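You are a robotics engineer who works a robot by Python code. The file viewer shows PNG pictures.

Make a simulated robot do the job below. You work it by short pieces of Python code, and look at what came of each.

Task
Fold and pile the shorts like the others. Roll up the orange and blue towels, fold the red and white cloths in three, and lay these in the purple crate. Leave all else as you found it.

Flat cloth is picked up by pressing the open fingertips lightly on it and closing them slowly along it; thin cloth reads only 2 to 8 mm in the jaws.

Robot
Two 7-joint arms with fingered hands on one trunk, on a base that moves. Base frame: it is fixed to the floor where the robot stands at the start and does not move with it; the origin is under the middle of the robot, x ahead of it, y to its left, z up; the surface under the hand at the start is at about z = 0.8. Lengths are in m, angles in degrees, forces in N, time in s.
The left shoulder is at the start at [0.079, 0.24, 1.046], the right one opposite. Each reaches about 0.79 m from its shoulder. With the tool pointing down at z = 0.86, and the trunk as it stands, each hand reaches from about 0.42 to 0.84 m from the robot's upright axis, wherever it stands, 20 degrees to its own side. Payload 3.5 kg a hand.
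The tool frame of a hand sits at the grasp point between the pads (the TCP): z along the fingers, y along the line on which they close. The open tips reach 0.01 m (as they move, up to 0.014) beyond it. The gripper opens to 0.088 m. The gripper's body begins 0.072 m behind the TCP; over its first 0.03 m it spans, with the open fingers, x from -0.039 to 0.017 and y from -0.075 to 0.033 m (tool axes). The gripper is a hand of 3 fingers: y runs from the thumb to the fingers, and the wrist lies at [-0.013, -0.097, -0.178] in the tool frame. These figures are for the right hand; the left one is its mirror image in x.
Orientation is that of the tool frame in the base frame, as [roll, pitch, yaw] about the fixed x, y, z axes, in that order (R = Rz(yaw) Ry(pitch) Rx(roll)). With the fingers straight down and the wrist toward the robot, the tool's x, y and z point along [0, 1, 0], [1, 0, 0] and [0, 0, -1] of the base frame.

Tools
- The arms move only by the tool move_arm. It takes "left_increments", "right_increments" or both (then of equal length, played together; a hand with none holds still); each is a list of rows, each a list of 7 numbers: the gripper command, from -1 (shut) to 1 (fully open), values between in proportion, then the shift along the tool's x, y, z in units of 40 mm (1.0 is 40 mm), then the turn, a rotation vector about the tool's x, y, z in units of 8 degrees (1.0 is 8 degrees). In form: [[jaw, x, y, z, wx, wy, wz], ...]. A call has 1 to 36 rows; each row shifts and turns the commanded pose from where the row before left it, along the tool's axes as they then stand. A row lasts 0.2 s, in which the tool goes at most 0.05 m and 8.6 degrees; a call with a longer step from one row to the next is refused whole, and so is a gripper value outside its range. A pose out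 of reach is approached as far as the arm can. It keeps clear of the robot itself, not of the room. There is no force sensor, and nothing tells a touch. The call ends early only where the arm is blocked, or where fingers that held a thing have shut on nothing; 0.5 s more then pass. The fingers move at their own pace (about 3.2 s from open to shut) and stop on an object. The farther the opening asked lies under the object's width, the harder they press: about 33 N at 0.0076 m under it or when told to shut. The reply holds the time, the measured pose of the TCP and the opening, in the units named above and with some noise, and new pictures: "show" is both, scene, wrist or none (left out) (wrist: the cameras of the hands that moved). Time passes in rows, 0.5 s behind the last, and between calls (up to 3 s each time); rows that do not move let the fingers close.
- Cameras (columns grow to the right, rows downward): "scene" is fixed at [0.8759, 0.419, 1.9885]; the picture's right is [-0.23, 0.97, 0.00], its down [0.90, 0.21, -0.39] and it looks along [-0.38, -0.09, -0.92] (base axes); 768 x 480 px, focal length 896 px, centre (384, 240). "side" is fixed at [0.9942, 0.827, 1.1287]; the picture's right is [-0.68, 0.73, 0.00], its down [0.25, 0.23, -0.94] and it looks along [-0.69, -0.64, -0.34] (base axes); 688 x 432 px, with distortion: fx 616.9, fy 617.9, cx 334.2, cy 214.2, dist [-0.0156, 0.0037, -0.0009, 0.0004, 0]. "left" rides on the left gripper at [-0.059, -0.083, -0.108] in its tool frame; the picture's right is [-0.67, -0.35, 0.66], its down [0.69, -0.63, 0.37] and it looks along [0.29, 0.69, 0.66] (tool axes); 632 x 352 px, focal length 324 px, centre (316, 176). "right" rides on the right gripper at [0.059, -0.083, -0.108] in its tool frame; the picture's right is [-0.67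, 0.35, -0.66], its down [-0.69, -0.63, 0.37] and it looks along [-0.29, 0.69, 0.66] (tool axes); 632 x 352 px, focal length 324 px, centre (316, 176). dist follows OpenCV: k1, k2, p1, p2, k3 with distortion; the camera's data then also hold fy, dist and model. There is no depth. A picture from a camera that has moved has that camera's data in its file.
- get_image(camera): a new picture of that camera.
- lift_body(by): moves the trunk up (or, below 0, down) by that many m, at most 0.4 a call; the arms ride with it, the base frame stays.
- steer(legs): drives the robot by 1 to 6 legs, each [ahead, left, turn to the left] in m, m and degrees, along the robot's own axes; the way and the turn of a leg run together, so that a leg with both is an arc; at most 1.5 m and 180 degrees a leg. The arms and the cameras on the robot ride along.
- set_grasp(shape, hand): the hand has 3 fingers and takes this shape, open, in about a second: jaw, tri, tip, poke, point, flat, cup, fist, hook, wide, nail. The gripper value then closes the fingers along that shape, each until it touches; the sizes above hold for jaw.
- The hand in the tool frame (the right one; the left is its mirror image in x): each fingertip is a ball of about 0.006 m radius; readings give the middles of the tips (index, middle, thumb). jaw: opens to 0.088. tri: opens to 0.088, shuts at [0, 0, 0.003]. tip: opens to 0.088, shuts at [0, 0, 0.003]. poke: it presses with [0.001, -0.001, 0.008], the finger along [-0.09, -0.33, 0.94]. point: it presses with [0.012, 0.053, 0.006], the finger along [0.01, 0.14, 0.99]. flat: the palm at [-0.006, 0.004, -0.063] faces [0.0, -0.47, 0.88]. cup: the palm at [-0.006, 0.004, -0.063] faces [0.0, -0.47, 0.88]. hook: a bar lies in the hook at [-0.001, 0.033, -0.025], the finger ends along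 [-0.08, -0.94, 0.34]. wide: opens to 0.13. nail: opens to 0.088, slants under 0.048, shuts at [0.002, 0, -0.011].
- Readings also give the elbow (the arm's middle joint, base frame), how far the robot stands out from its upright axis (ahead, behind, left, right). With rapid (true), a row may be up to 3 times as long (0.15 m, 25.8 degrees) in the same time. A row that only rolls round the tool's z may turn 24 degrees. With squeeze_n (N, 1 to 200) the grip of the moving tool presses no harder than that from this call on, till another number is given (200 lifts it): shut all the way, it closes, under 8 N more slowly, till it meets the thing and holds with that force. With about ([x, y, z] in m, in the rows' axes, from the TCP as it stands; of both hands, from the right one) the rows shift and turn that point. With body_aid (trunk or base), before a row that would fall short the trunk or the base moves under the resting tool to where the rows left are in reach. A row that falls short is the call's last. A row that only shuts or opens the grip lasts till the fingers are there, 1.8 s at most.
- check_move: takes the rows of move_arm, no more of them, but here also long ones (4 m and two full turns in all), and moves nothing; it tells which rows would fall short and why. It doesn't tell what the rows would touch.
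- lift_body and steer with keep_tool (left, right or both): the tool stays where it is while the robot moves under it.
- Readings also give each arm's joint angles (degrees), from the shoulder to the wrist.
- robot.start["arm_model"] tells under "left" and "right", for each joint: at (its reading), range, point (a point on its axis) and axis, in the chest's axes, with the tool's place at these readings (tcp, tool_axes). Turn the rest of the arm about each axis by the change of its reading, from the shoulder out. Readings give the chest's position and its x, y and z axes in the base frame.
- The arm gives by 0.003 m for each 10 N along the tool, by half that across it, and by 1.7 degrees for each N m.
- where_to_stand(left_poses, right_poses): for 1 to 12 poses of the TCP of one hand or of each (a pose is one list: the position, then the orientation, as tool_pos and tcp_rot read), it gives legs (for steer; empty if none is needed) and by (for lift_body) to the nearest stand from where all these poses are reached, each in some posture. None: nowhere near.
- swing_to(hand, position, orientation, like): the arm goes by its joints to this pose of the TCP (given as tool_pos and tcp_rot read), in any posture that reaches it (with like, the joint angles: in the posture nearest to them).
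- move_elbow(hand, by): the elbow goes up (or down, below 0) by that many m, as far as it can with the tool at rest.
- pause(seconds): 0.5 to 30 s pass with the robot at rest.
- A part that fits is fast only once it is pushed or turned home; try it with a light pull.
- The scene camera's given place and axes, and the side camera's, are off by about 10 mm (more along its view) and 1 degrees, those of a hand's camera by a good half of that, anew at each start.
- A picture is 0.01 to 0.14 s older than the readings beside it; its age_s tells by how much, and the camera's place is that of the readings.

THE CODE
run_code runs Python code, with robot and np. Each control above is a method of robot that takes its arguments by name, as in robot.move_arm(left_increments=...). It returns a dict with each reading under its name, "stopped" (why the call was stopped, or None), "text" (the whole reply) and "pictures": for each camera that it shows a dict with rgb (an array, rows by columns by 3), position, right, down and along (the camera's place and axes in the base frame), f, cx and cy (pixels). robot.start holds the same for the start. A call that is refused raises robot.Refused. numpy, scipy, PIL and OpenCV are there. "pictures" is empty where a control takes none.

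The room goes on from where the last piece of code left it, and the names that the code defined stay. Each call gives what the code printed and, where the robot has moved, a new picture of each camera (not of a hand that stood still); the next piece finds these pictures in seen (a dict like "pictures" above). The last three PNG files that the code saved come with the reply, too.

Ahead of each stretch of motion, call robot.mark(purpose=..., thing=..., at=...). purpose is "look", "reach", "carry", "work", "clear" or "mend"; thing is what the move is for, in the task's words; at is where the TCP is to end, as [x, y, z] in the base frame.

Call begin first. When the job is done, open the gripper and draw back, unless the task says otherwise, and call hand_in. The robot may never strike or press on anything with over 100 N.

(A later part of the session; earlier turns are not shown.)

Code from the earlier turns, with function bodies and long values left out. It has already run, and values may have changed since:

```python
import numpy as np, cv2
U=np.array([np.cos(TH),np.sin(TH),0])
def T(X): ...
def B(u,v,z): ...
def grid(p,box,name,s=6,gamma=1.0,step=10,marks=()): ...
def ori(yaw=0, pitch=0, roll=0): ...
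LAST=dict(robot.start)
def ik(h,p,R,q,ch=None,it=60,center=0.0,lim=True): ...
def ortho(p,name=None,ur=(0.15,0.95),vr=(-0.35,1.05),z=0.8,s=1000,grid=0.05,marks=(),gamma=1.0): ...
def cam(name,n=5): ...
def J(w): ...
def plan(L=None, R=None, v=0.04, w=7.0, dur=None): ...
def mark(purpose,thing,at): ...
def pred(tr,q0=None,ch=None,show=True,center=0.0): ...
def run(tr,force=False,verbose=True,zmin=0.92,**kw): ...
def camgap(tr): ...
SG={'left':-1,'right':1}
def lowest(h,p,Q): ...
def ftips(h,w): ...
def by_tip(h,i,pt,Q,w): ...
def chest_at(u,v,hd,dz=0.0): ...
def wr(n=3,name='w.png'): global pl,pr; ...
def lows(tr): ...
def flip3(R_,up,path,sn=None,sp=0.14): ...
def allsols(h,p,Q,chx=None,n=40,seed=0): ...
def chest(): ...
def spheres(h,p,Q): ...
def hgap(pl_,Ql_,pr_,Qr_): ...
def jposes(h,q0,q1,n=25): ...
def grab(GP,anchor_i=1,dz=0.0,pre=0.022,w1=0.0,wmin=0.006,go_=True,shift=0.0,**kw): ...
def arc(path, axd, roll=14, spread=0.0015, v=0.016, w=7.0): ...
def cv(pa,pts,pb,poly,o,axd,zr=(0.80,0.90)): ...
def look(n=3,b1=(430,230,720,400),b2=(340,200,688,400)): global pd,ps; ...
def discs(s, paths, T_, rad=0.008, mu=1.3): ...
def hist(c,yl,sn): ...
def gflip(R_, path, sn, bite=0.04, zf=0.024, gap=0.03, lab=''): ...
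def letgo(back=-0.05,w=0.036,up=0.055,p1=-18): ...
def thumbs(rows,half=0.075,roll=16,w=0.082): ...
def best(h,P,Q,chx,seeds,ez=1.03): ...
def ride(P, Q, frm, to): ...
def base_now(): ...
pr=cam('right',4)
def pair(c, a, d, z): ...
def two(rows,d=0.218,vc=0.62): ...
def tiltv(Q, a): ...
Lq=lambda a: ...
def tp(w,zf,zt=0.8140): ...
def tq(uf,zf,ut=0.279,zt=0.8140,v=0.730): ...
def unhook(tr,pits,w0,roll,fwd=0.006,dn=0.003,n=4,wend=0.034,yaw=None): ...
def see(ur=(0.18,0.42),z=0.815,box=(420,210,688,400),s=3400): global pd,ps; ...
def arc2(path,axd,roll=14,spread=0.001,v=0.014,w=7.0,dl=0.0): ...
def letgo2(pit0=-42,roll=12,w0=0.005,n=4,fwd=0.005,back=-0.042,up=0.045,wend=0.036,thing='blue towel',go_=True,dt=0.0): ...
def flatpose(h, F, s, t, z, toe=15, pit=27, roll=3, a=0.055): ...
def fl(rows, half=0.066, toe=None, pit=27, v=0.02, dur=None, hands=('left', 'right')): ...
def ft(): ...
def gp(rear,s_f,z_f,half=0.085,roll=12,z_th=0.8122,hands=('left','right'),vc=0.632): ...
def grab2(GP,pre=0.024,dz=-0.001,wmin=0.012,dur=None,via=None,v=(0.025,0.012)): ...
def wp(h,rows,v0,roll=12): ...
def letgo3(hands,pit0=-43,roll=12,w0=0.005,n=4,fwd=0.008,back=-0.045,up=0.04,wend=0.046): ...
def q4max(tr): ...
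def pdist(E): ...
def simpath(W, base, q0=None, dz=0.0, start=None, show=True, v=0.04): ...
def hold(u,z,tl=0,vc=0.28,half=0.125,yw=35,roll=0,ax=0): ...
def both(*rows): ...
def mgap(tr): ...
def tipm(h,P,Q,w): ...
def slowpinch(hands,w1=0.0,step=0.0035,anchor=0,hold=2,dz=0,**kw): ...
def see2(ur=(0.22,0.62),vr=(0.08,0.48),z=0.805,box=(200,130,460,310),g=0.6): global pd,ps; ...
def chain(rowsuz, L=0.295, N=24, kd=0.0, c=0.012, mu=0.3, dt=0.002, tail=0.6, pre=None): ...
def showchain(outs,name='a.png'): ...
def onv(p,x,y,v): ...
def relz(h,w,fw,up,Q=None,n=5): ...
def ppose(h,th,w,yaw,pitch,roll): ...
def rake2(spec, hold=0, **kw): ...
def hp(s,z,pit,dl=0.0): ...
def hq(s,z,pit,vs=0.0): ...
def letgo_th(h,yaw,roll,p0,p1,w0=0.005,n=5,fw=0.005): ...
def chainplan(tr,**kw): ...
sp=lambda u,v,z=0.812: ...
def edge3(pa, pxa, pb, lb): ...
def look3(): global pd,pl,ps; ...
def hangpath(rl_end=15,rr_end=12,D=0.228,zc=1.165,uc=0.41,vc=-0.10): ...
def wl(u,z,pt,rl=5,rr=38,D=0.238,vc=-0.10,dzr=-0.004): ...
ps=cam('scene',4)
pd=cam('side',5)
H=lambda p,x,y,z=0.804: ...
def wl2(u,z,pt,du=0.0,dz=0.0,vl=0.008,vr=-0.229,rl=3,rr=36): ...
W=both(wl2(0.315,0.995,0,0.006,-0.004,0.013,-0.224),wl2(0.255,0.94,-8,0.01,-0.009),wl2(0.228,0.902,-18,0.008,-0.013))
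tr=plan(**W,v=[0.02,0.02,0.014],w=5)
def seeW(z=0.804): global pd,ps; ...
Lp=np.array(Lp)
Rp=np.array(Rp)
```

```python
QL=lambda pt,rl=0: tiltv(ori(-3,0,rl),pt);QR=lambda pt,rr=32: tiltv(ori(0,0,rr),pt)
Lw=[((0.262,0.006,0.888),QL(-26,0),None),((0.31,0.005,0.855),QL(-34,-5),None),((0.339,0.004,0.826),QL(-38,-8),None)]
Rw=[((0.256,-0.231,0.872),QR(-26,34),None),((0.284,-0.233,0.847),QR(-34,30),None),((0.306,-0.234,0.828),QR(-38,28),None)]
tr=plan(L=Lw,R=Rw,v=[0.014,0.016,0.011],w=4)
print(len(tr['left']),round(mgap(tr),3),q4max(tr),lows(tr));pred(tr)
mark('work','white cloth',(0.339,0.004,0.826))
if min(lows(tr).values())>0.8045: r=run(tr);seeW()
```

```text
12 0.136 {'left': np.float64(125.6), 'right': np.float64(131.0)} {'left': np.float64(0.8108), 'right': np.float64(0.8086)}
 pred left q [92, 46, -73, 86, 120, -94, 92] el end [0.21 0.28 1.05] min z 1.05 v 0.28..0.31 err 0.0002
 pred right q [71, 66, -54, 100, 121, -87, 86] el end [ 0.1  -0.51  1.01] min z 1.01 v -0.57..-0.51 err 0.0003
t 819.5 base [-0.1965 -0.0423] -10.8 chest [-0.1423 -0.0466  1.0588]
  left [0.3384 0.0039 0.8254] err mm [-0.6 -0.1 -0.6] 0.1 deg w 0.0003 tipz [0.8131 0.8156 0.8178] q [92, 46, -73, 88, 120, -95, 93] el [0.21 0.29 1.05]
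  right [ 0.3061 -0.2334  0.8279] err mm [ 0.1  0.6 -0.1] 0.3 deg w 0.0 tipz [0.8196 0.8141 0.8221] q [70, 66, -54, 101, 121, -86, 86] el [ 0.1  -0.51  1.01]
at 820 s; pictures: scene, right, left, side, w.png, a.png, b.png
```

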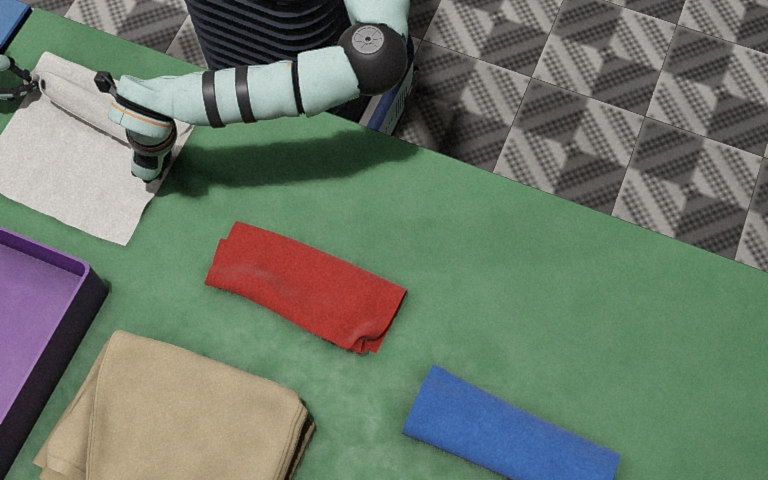

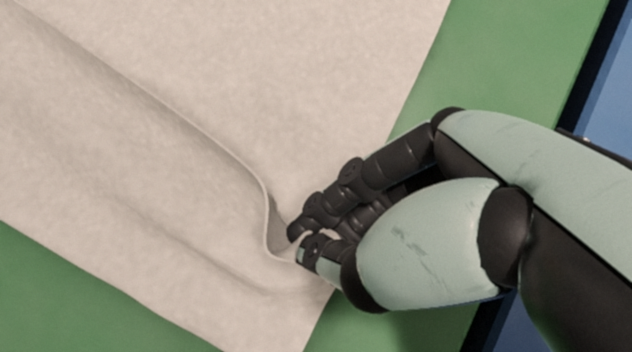

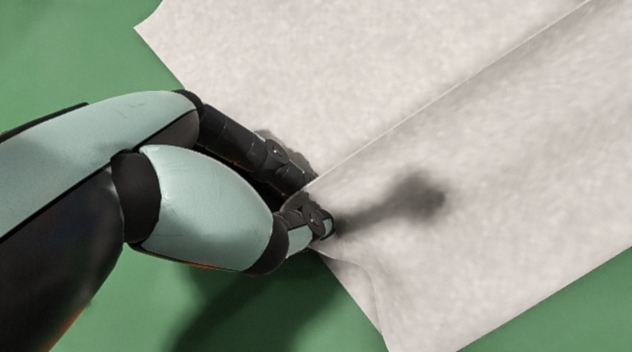

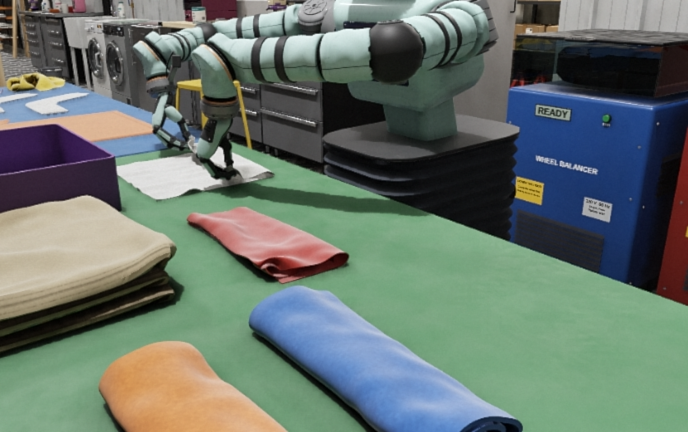

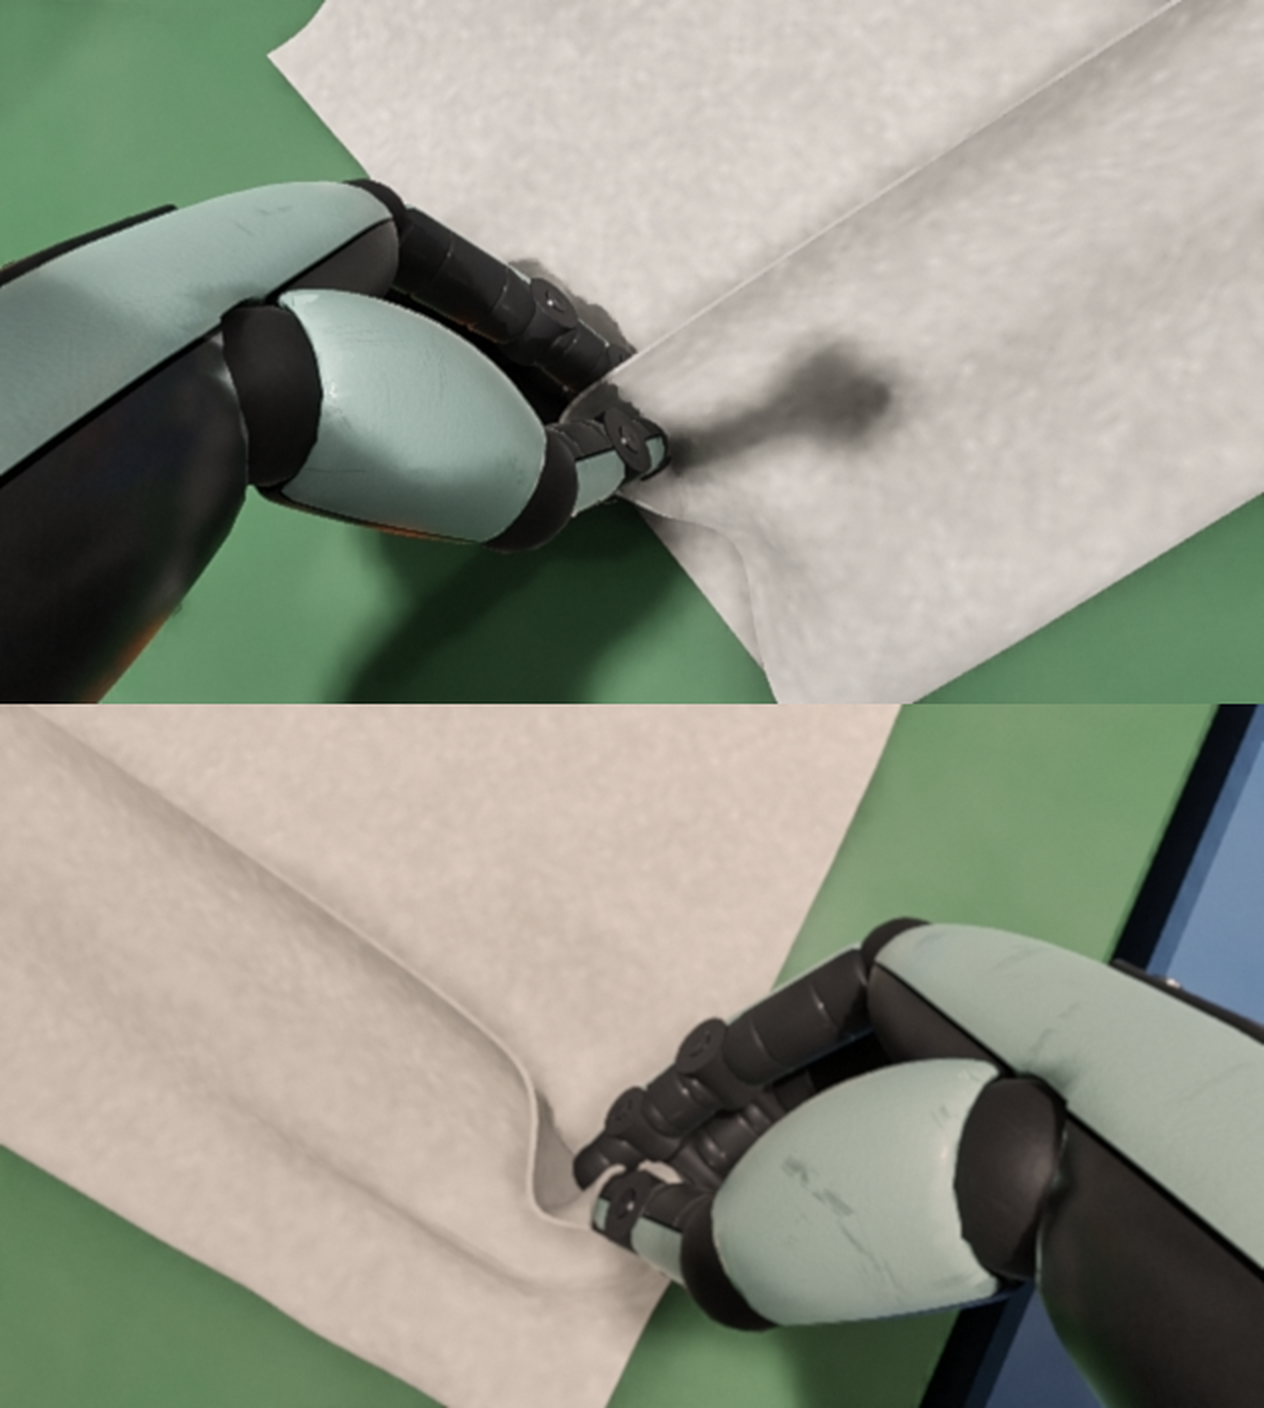

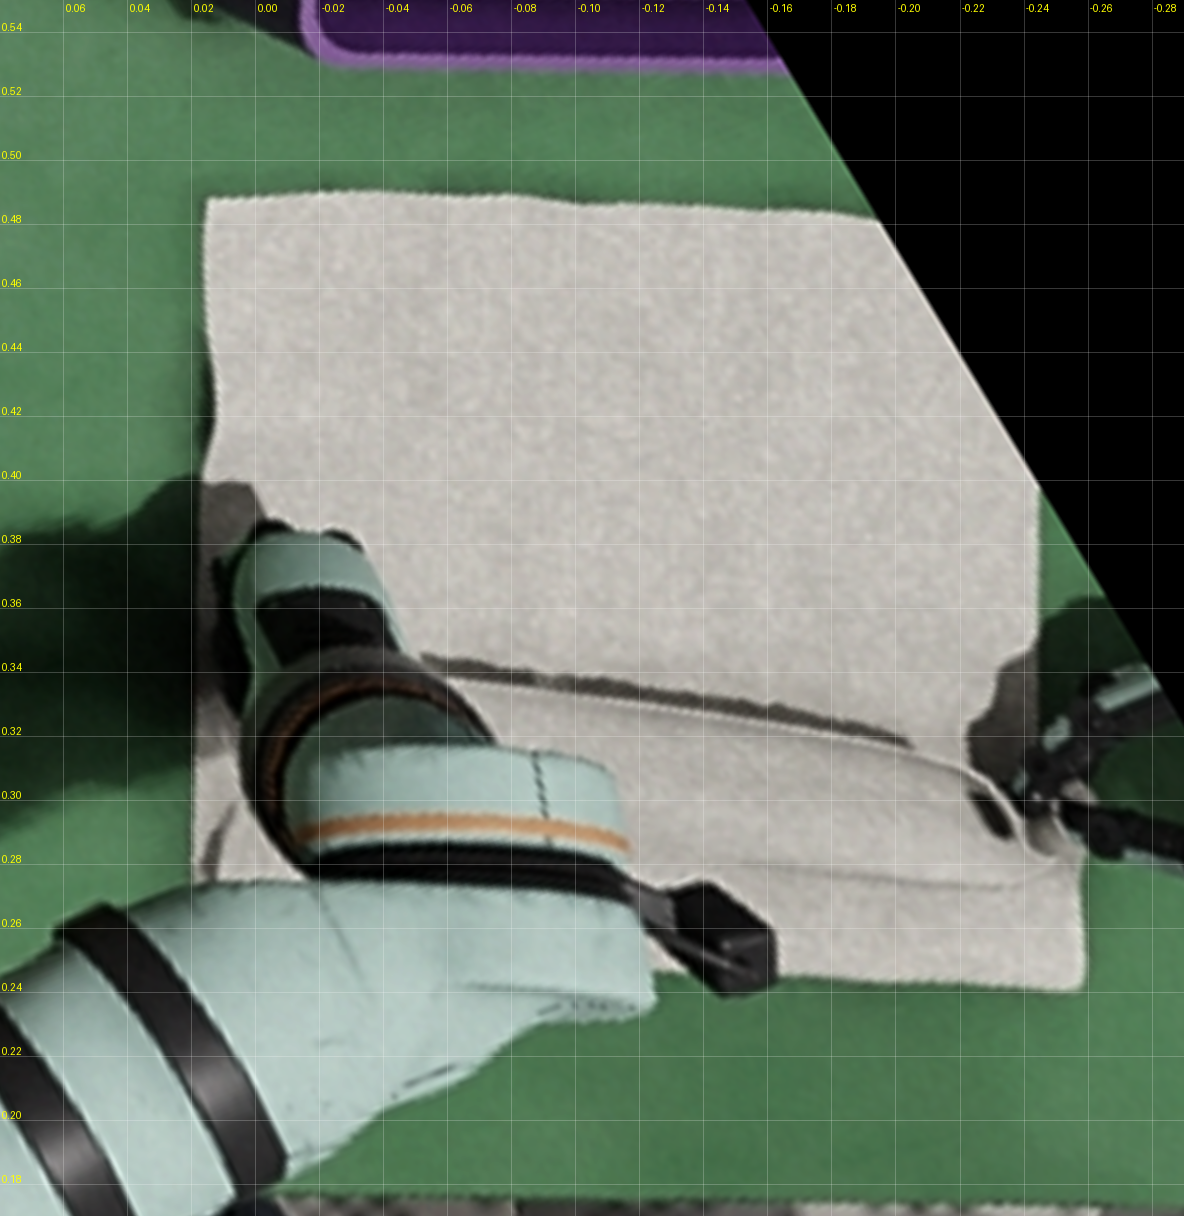

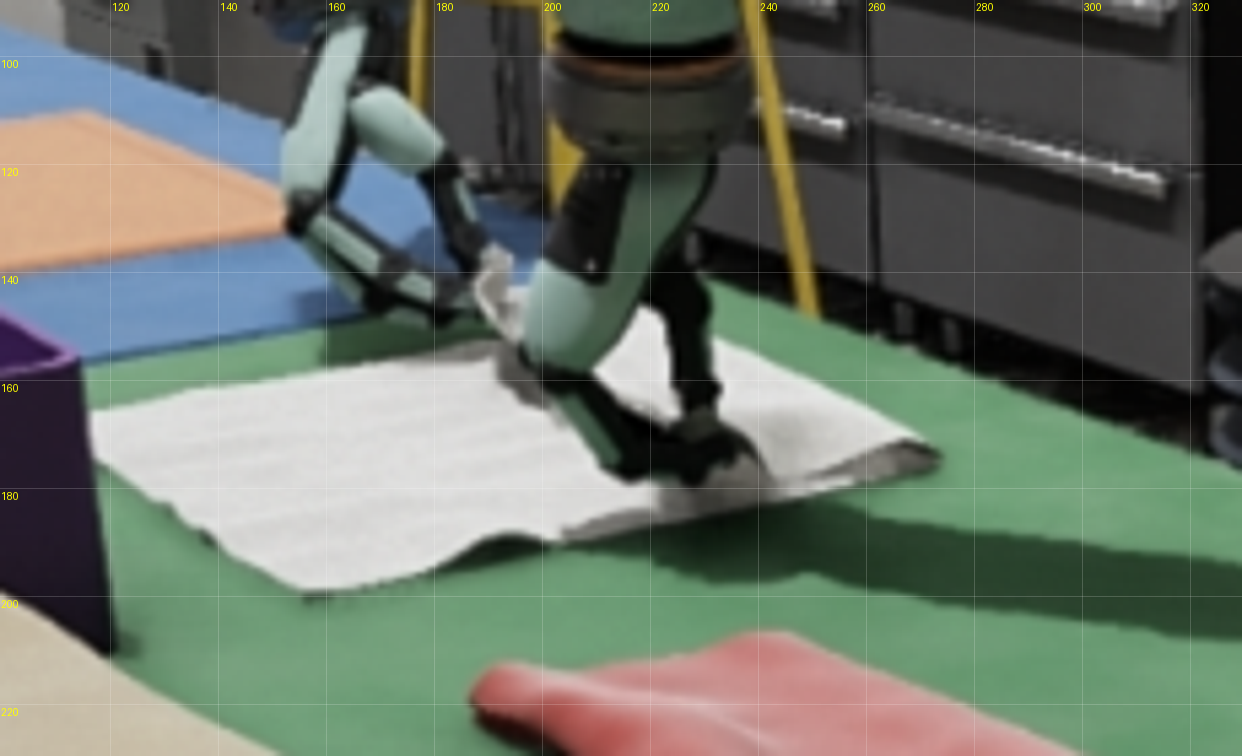

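```python
mark('clear','white cloth',(0.34,0.01,0.86))
tr=plan(L=[((0.342,0.005,0.823),QL(-34,-8),None)],R=[((0.318,-0.233,0.824),QR(-32,24),None)],v=0.005,w=3)
def rel(h,p,Q,yaw,r0,r1,p0,p1,fw,zt,n=6):
    t0=p+Q@ftips(h,0.0)[2];x=[]
    for k in range(1,n+1):
        f=k/n;w=0.0055*k;Qk=ori(yaw,p0+(p1-p0)*f,r0+(r1-r0)*f);t=t0+U*fw*max(0,(k-1)/(n-1));t[2]=t0[2]+(zt-t0[2])*f
        x.append((t-Qk@ftips(h,w)[2],Qk,J(0.05)))
    return x
tr['left']=list(tr['left'])+rel('left',*tr['left'][-1][:2],-3,-8,-10,-34,6,0.008,0.819)
tr['right']=list(tr['right'])+rel('right',*tr['right'][-1][:2],0,24,14,-32,6,0.02,0.8185)
pL,pR=T(tr['left'][-1][0]),T(tr['right'][-1][0]);print(pL,pR)
tr=chainplan(tr,L=[((pL[0]+0.004,0.014,0.85),ori(-3,5,-10),J(0.05))],R=[((pR[0]+0.008,-0.24,0.85),ori(0,5,12),J(0.05))],v=0.015)
print(len(tr['left']),round(mgap(tr),3),q4max(tr),lows(tr));pred(tr)
print([round(lowest('right',p,Q)[0],4) for p,Q,j in tr['right']]);print([round(lowest('left',p,Q)[0],4) for p,Q,j in tr['left']])
```

```text
[0.3661 0.0042 0.8233] [ 0.3541 -0.2327  0.8228]
14 0.113 {'left': np.float64(116.5), 'right': np.float64(119.7)} {'left': np.float64(0.8084), 'right': np.float64(0.8076)}
 pred left q [86, 57, -72, 116, 66, -83, 114] el end [0.19 0.34 1.04] min z 1.02 v 0.29..0.34 err 0.0002
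 pred right q [65, 68, -50, 119, 68, -76, 92] el end [ 0.08 -0.52  1.  ] min z 0.98 v -0.52..-0.51 err 0.0002
[np.float64(0.8085), np.float64(0.8082), np.float64(0.8079), np.float64(0.8078), np.float64(0.8081), np.float64(0.8076), np.float64(0.8077), np.float64(0.8086), np.float64(0.8101), np.float64(0.8123), np.float64(0.8166), np.float64(0.826), np.float64(0.8355), np.float64(0.8397)]
[np.float64(0.8106), np.float64(0.8101), np.float64(0.8097), np.float64(0.8095), np.float64(0.809), np.float64(0.8084), np.float64(0.8086), np.float64(0.8095), np.float64(0.8112), np.float64(0.8134), np.float64(0.8176), np.float64(0.8267), np.float64(0.8359), np.float64(0.84)]
at 820 s; pictures: none, as the robot has not moved
```

```python
r=run(tr,force=True);seeW(0.806)
```

```text
t 822.8 base [-0.1965 -0.0423] -10.8 chest [-0.1427 -0.0465  1.0588]
  left [0.3693 0.0139 0.8497] err mm [-0.8 -0.1 -0.3] 0.4 deg w 0.0509 tipz [0.8441 0.8423 0.8379] q [86, 57, -71, 117, 66, -84, 114] el [0.18 0.34 1.04]
  right [ 0.3616 -0.2396  0.8496] err mm [-0.5  0.4 -0.4] 0.2 deg w 0.0502 tipz [0.8445 0.841  0.8387] q [64, 68, -48, 119, 68, -77, 92] el [ 0.08 -0.52  1.  ]
at 823 s; pictures: scene, right, left, side, w.png, a.png, b.png
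```

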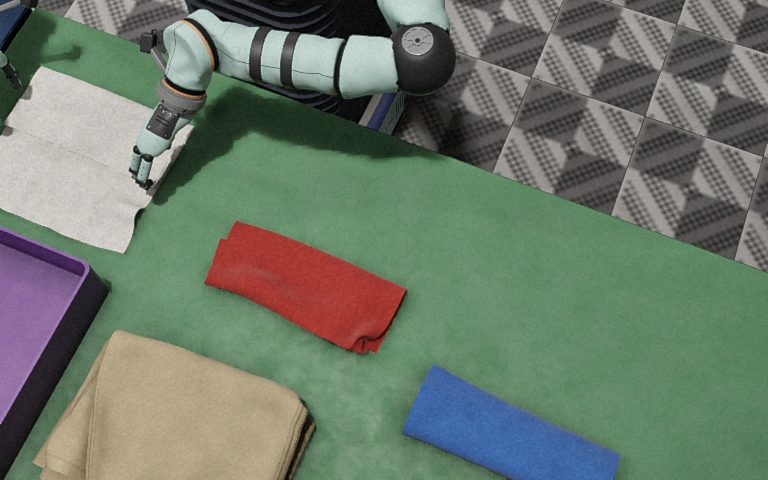

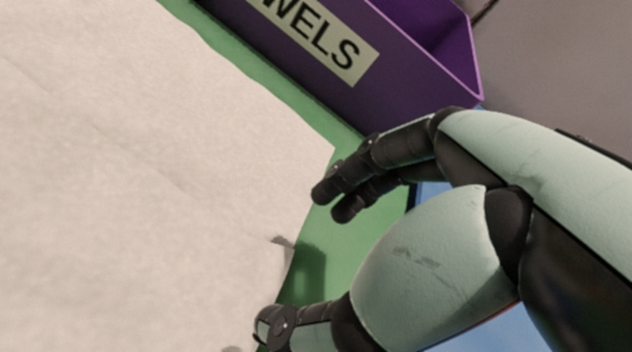

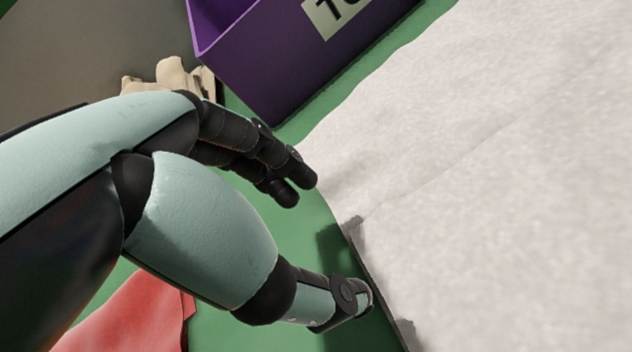

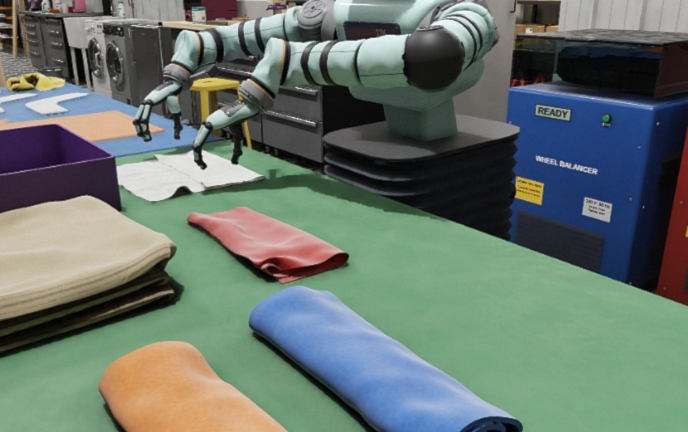

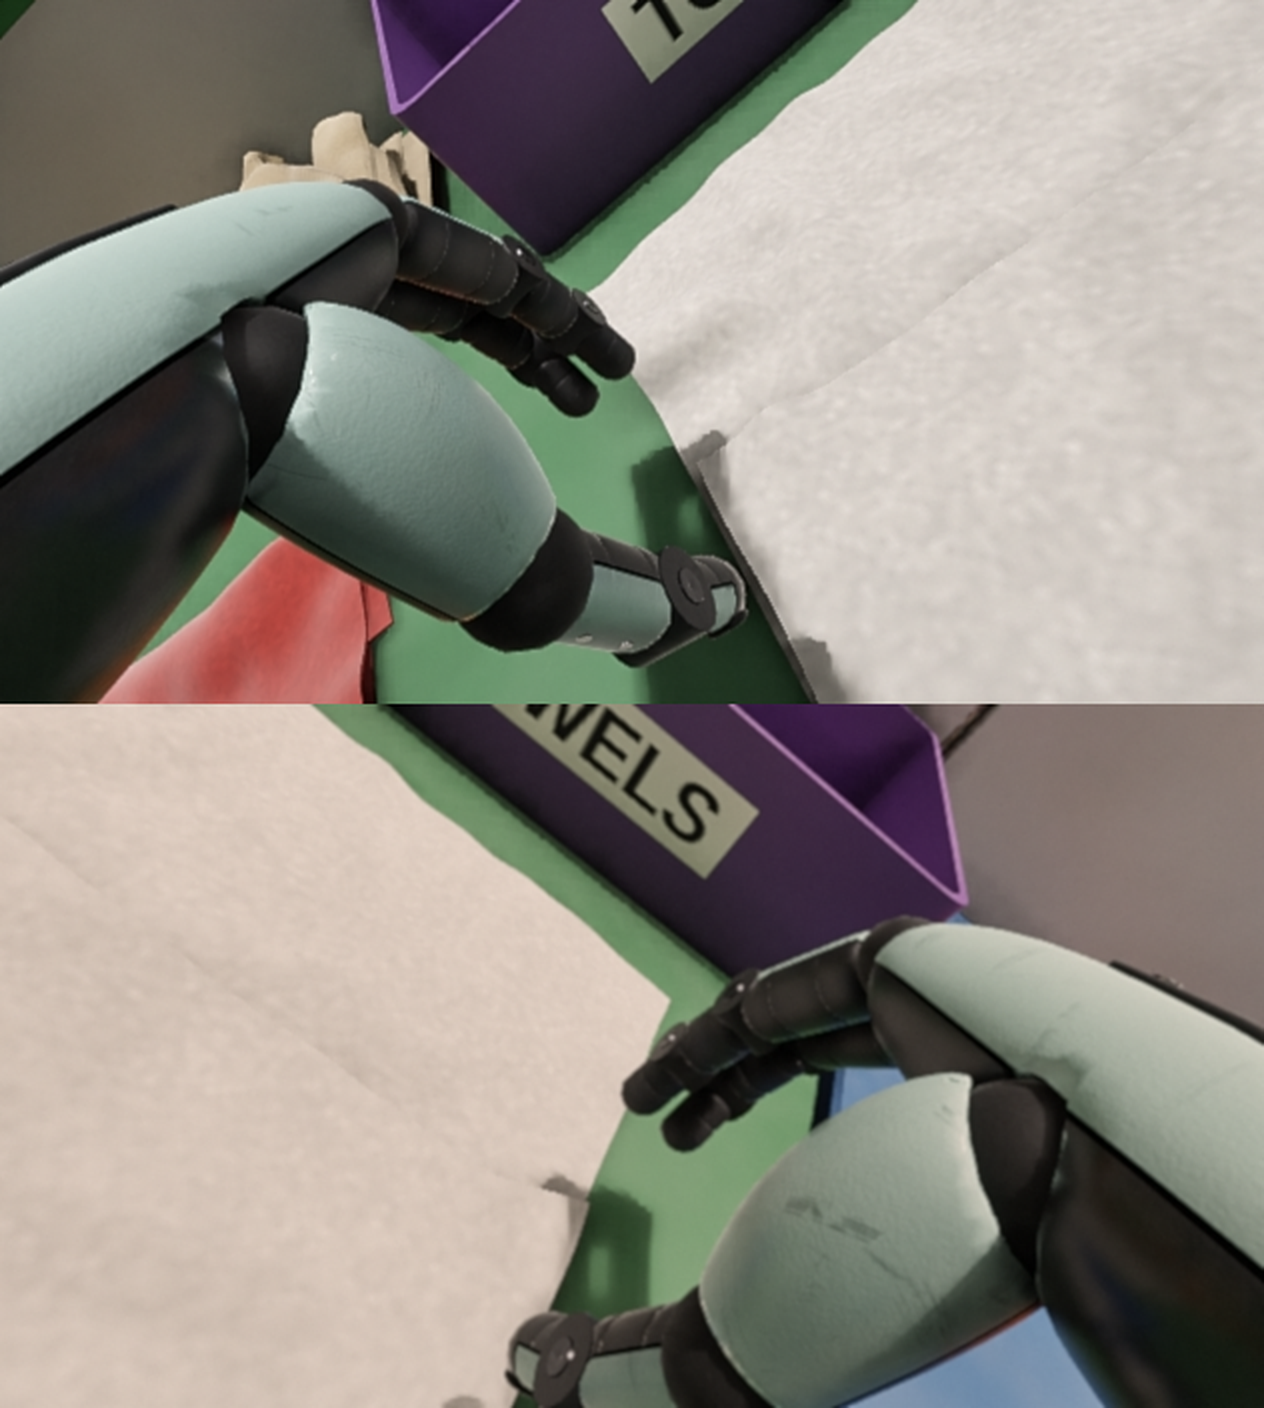

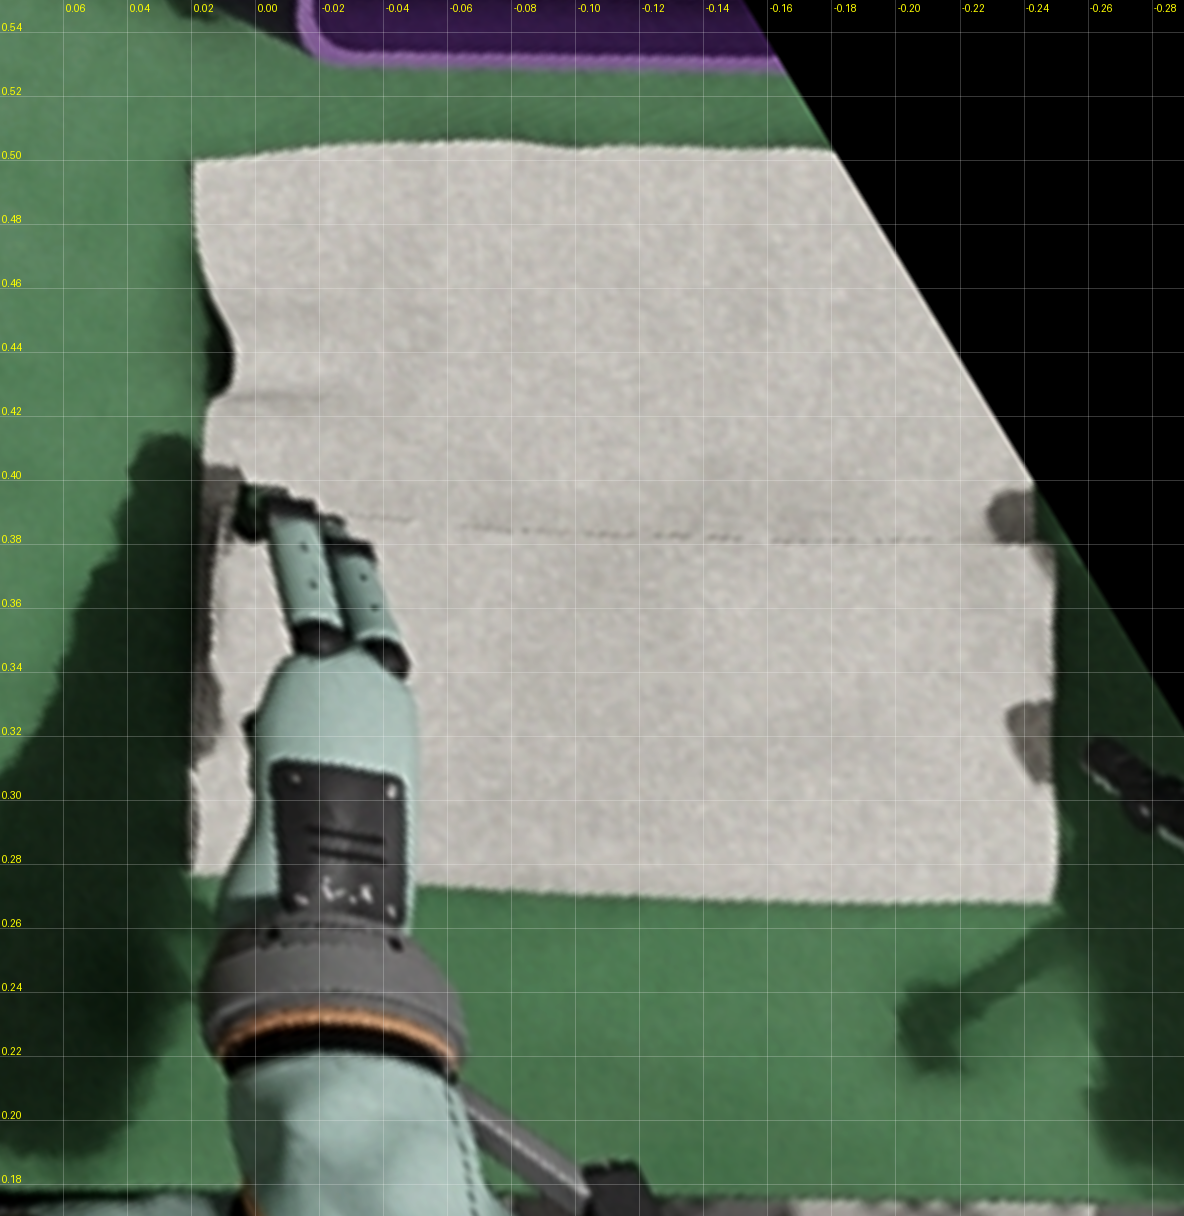

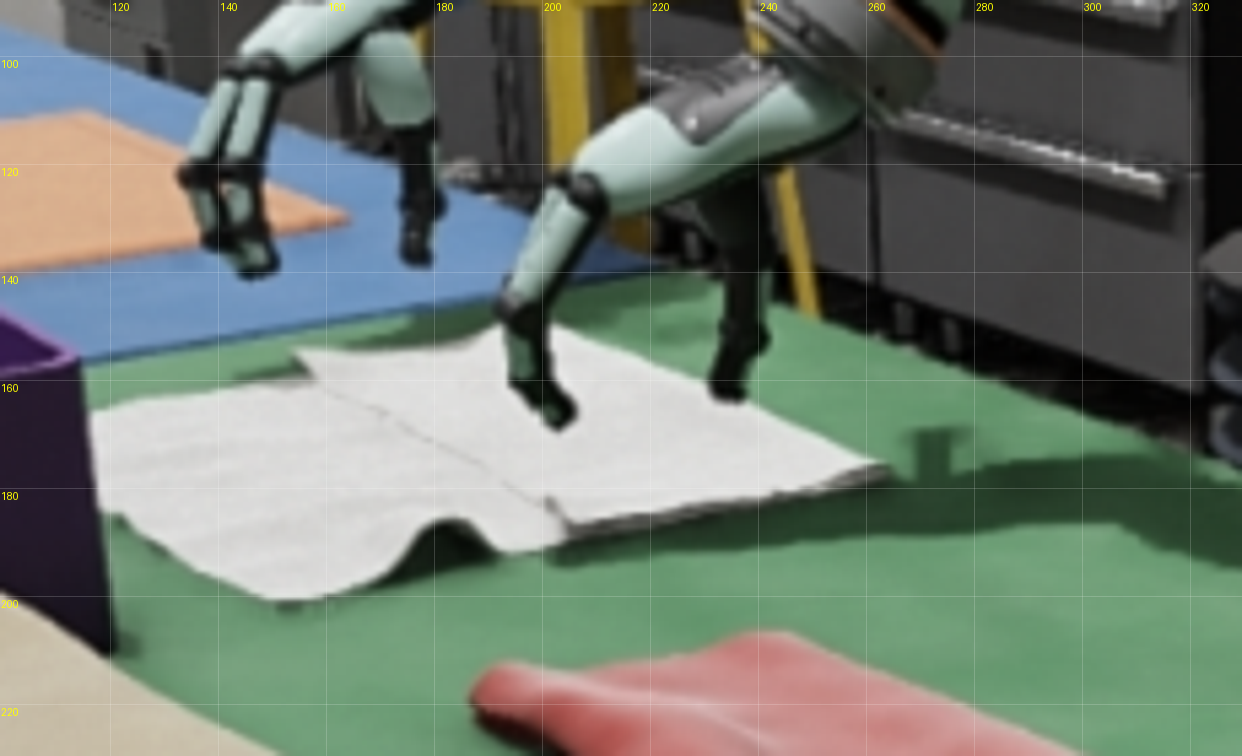

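```python
def rakeposes(h,uth,v,yaw,d0,d1,zt=0.8062,zf=0.8113,roll=2,pmax=14,step=0.0035,sgn=1):
    # thumb fixed at (uth,v,zt); tip distance goes d0 -> d1
    n=int(np.ceil((d0-d1)/step));x=[]
    for k in range(n+1):
        d=d0+(d1-d0)*k/n;w=max(d-0.012,0);p=np.clip(np.degrees(np.arcsin((zf-zt+0.001)/d)),-pmax,pmax)
        Q=ori(yaw,p,SG[h]*roll);x.append((B(*by_tip(h,2,(uth,v,zt),Q,w)),Q,J(w)))
    return x
for bu in (-0.1965,-0.235):
  for h,uth,v,yw in (('left',0.266,-0.018,-2),('right',0.259,-0.21,0)):
    x=rakeposes(h,uth,v,yw,0.046,0.018);q=np.array(LAST[h+'_joint angles'],float);o=[]
    for p,Q,j in x:
        q,e,el,m=ik(h,p,Q,q,chest_at(bu,-0.0423,-10.8,0),it=40);o.append((round(q[3]),round(e,4)))
    print(bu,h,o[0],o[-1],q.round(),T(el).round(2))
```

```text
-0.1965 left (127, np.float64(0.0)) (131, np.float64(0.0)) [  84.   43.  -83.  131.   63. -121.  148.] [0.21 0.28 1.  ]
-0.1965 right (135, np.float64(0.0)) (140, np.float64(0.0)) [  58.   61.  -60.  140.   48. -105.  118.] [ 0.08 -0.51  0.95]
-0.235 left (120, np.float64(0.0)) (125, np.float64(0.0)) [  84.   45.  -81.  125.   58. -111.  138.] [0.17 0.29 1.  ]
-0.235 right (127, np.float64(0.0)) (133, np.float64(0.0)) [ 60.  60. -58. 133.  48. -98. 112.] [ 0.05 -0.5   0.96]
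at 823 s; pictures: none, as the robot has not moved
```

```python
xl=rakeposes('left',0.2655,-0.018,-2,0.046,0.018);xr=rakeposes('right',0.2585,-0.21,0,0.046,0.018)
a=T(xl[0][0]);b=T(xr[0][0]);print(a,b)
mark('reach','white cloth',tuple(a))
tr=plan(L=[(a+np.array([0.004,0,0.022]),xl[0][1],xl[0][2]),(a,xl[0][1],xl[0][2])],R=[(b+np.array([0.004,0,0.022]),xr[0][1],xr[0][2]),(b,xr[0][1],xr[0][2])],v=[0.022,0.008])
print(len(tr['left']),round(mgap(tr),3),camgap(tr).min().round(3),q4max(tr))
r=run(tr,force=True,squeeze_n=25)
wr()
```

```text
[ 0.288  -0.0187  0.8112] [ 0.281  -0.2101  0.8112]
9 0.023 0.079 {'left': np.float64(127.5), 'right': np.float64(135.8)}
t 825.1 base [-0.1965 -0.0423] -10.8 chest [-0.1445 -0.0464  1.0592]
  left [ 0.2865 -0.0182  0.813 ] err mm [-1.5  0.5  1.8] 0.2 deg w 0.0346 tipz [0.8067 0.8074 0.8023] q [87, 45, -80, 127, 68, -112, 141] el [0.21 0.29 1.01]
  right [ 0.2799 -0.2092  0.8129] err mm [-1.1  0.9  1.7] 0.4 deg w 0.0342 tipz [0.8073 0.8068 0.8017] q [62, 62, -57, 136, 59, -102, 114] el [ 0.09 -0.51  0.97]
at 825 s; pictures: scene, right, left, side, w.png
```

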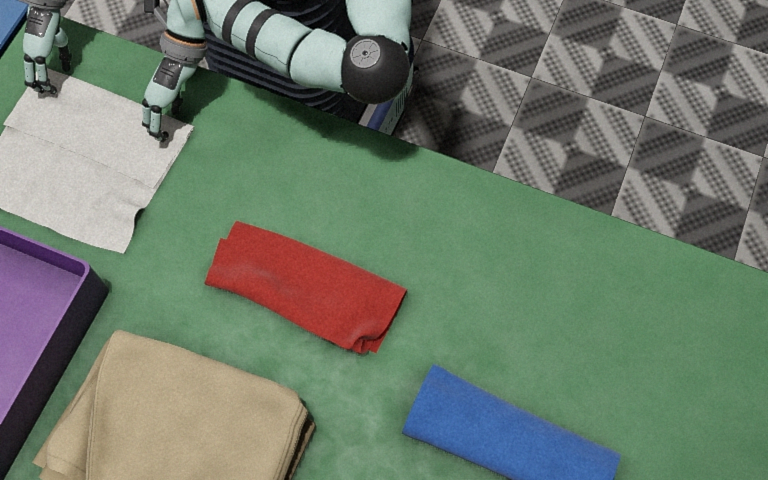

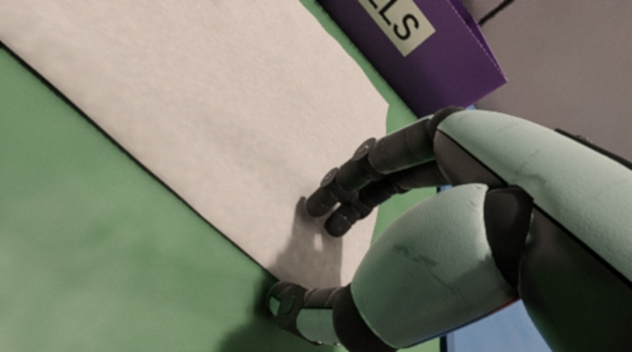

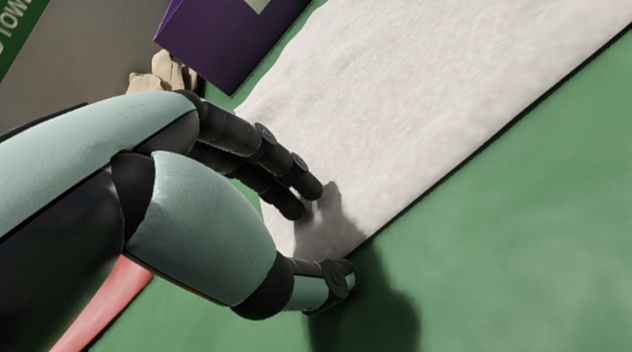

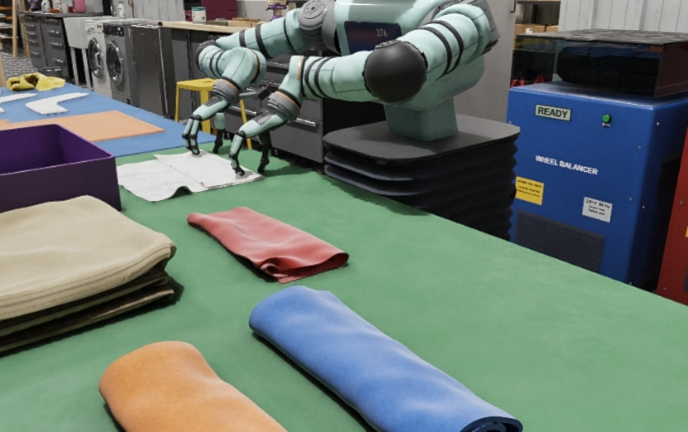

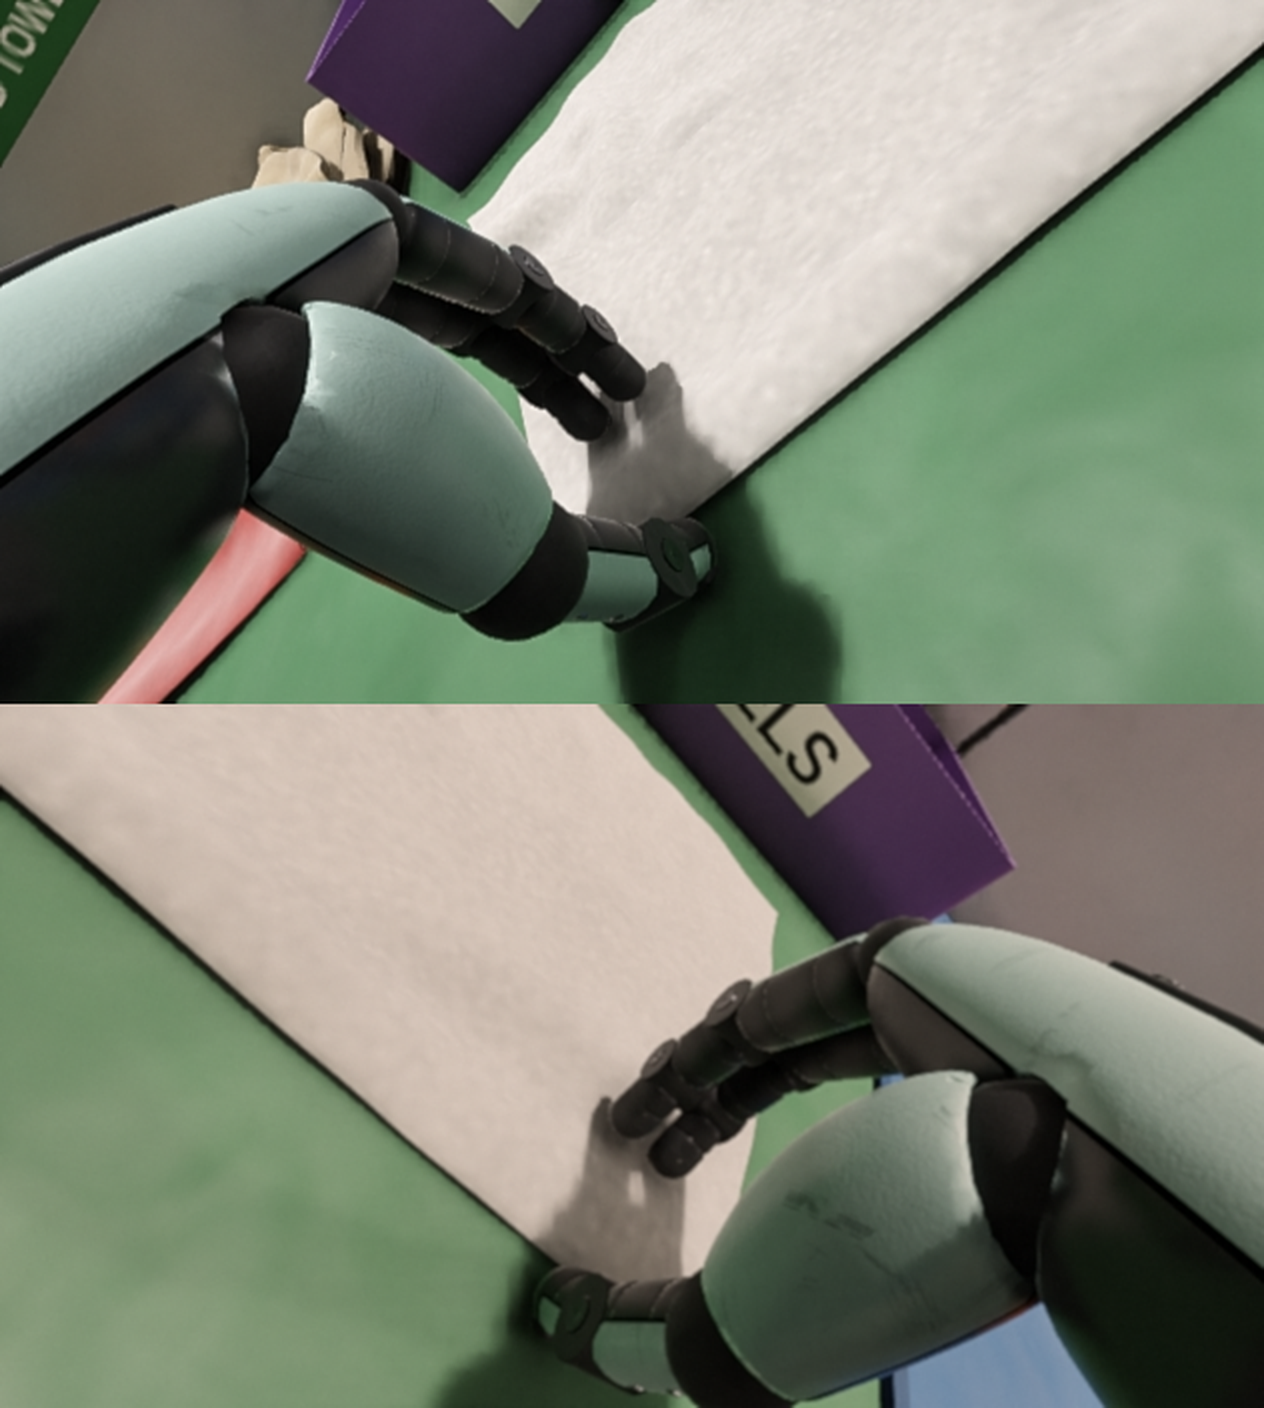

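```python
mark('work','white cloth',(0.278,-0.018,0.811))
xl=rakeposes('left',0.2665,-0.018,-2,0.046,0.030,zt=0.8066,zf=0.8102);xr=rakeposes('right',0.2595,-0.21,0,0.046,0.030,zt=0.8066,zf=0.8102)
r=run({'left':xl,'right':xr},force=True)
wr();ps=cam('scene',3);ortho(ps,'a.png',(0.22,0.53),(-0.28,0.05),0.806,3400,gamma=1.3,grid=0.02)
```

```text
t 826.8 base [-0.1965 -0.0423] -10.8 chest [-0.1436 -0.0464  1.059 ]
  left [ 0.2808 -0.0188  0.8122] err mm [-0.2 -0.4  1.3] 0.4 deg w 0.0179 tipz [0.8062 0.8048 0.8021] q [86, 44, -81, 129, 67, -115, 144] el [0.21 0.29 1.01]
  right [ 0.2735 -0.2099  0.8122] err mm [-0.5  0.2  1.3] 0.2 deg w 0.0182 tipz [0.8054 0.8049 0.8019] q [61, 62, -58, 138, 57, -104, 116] el [ 0.08 -0.51  0.97]
at 827 s; pictures: scene, right, left, side, w.png, a.png
```

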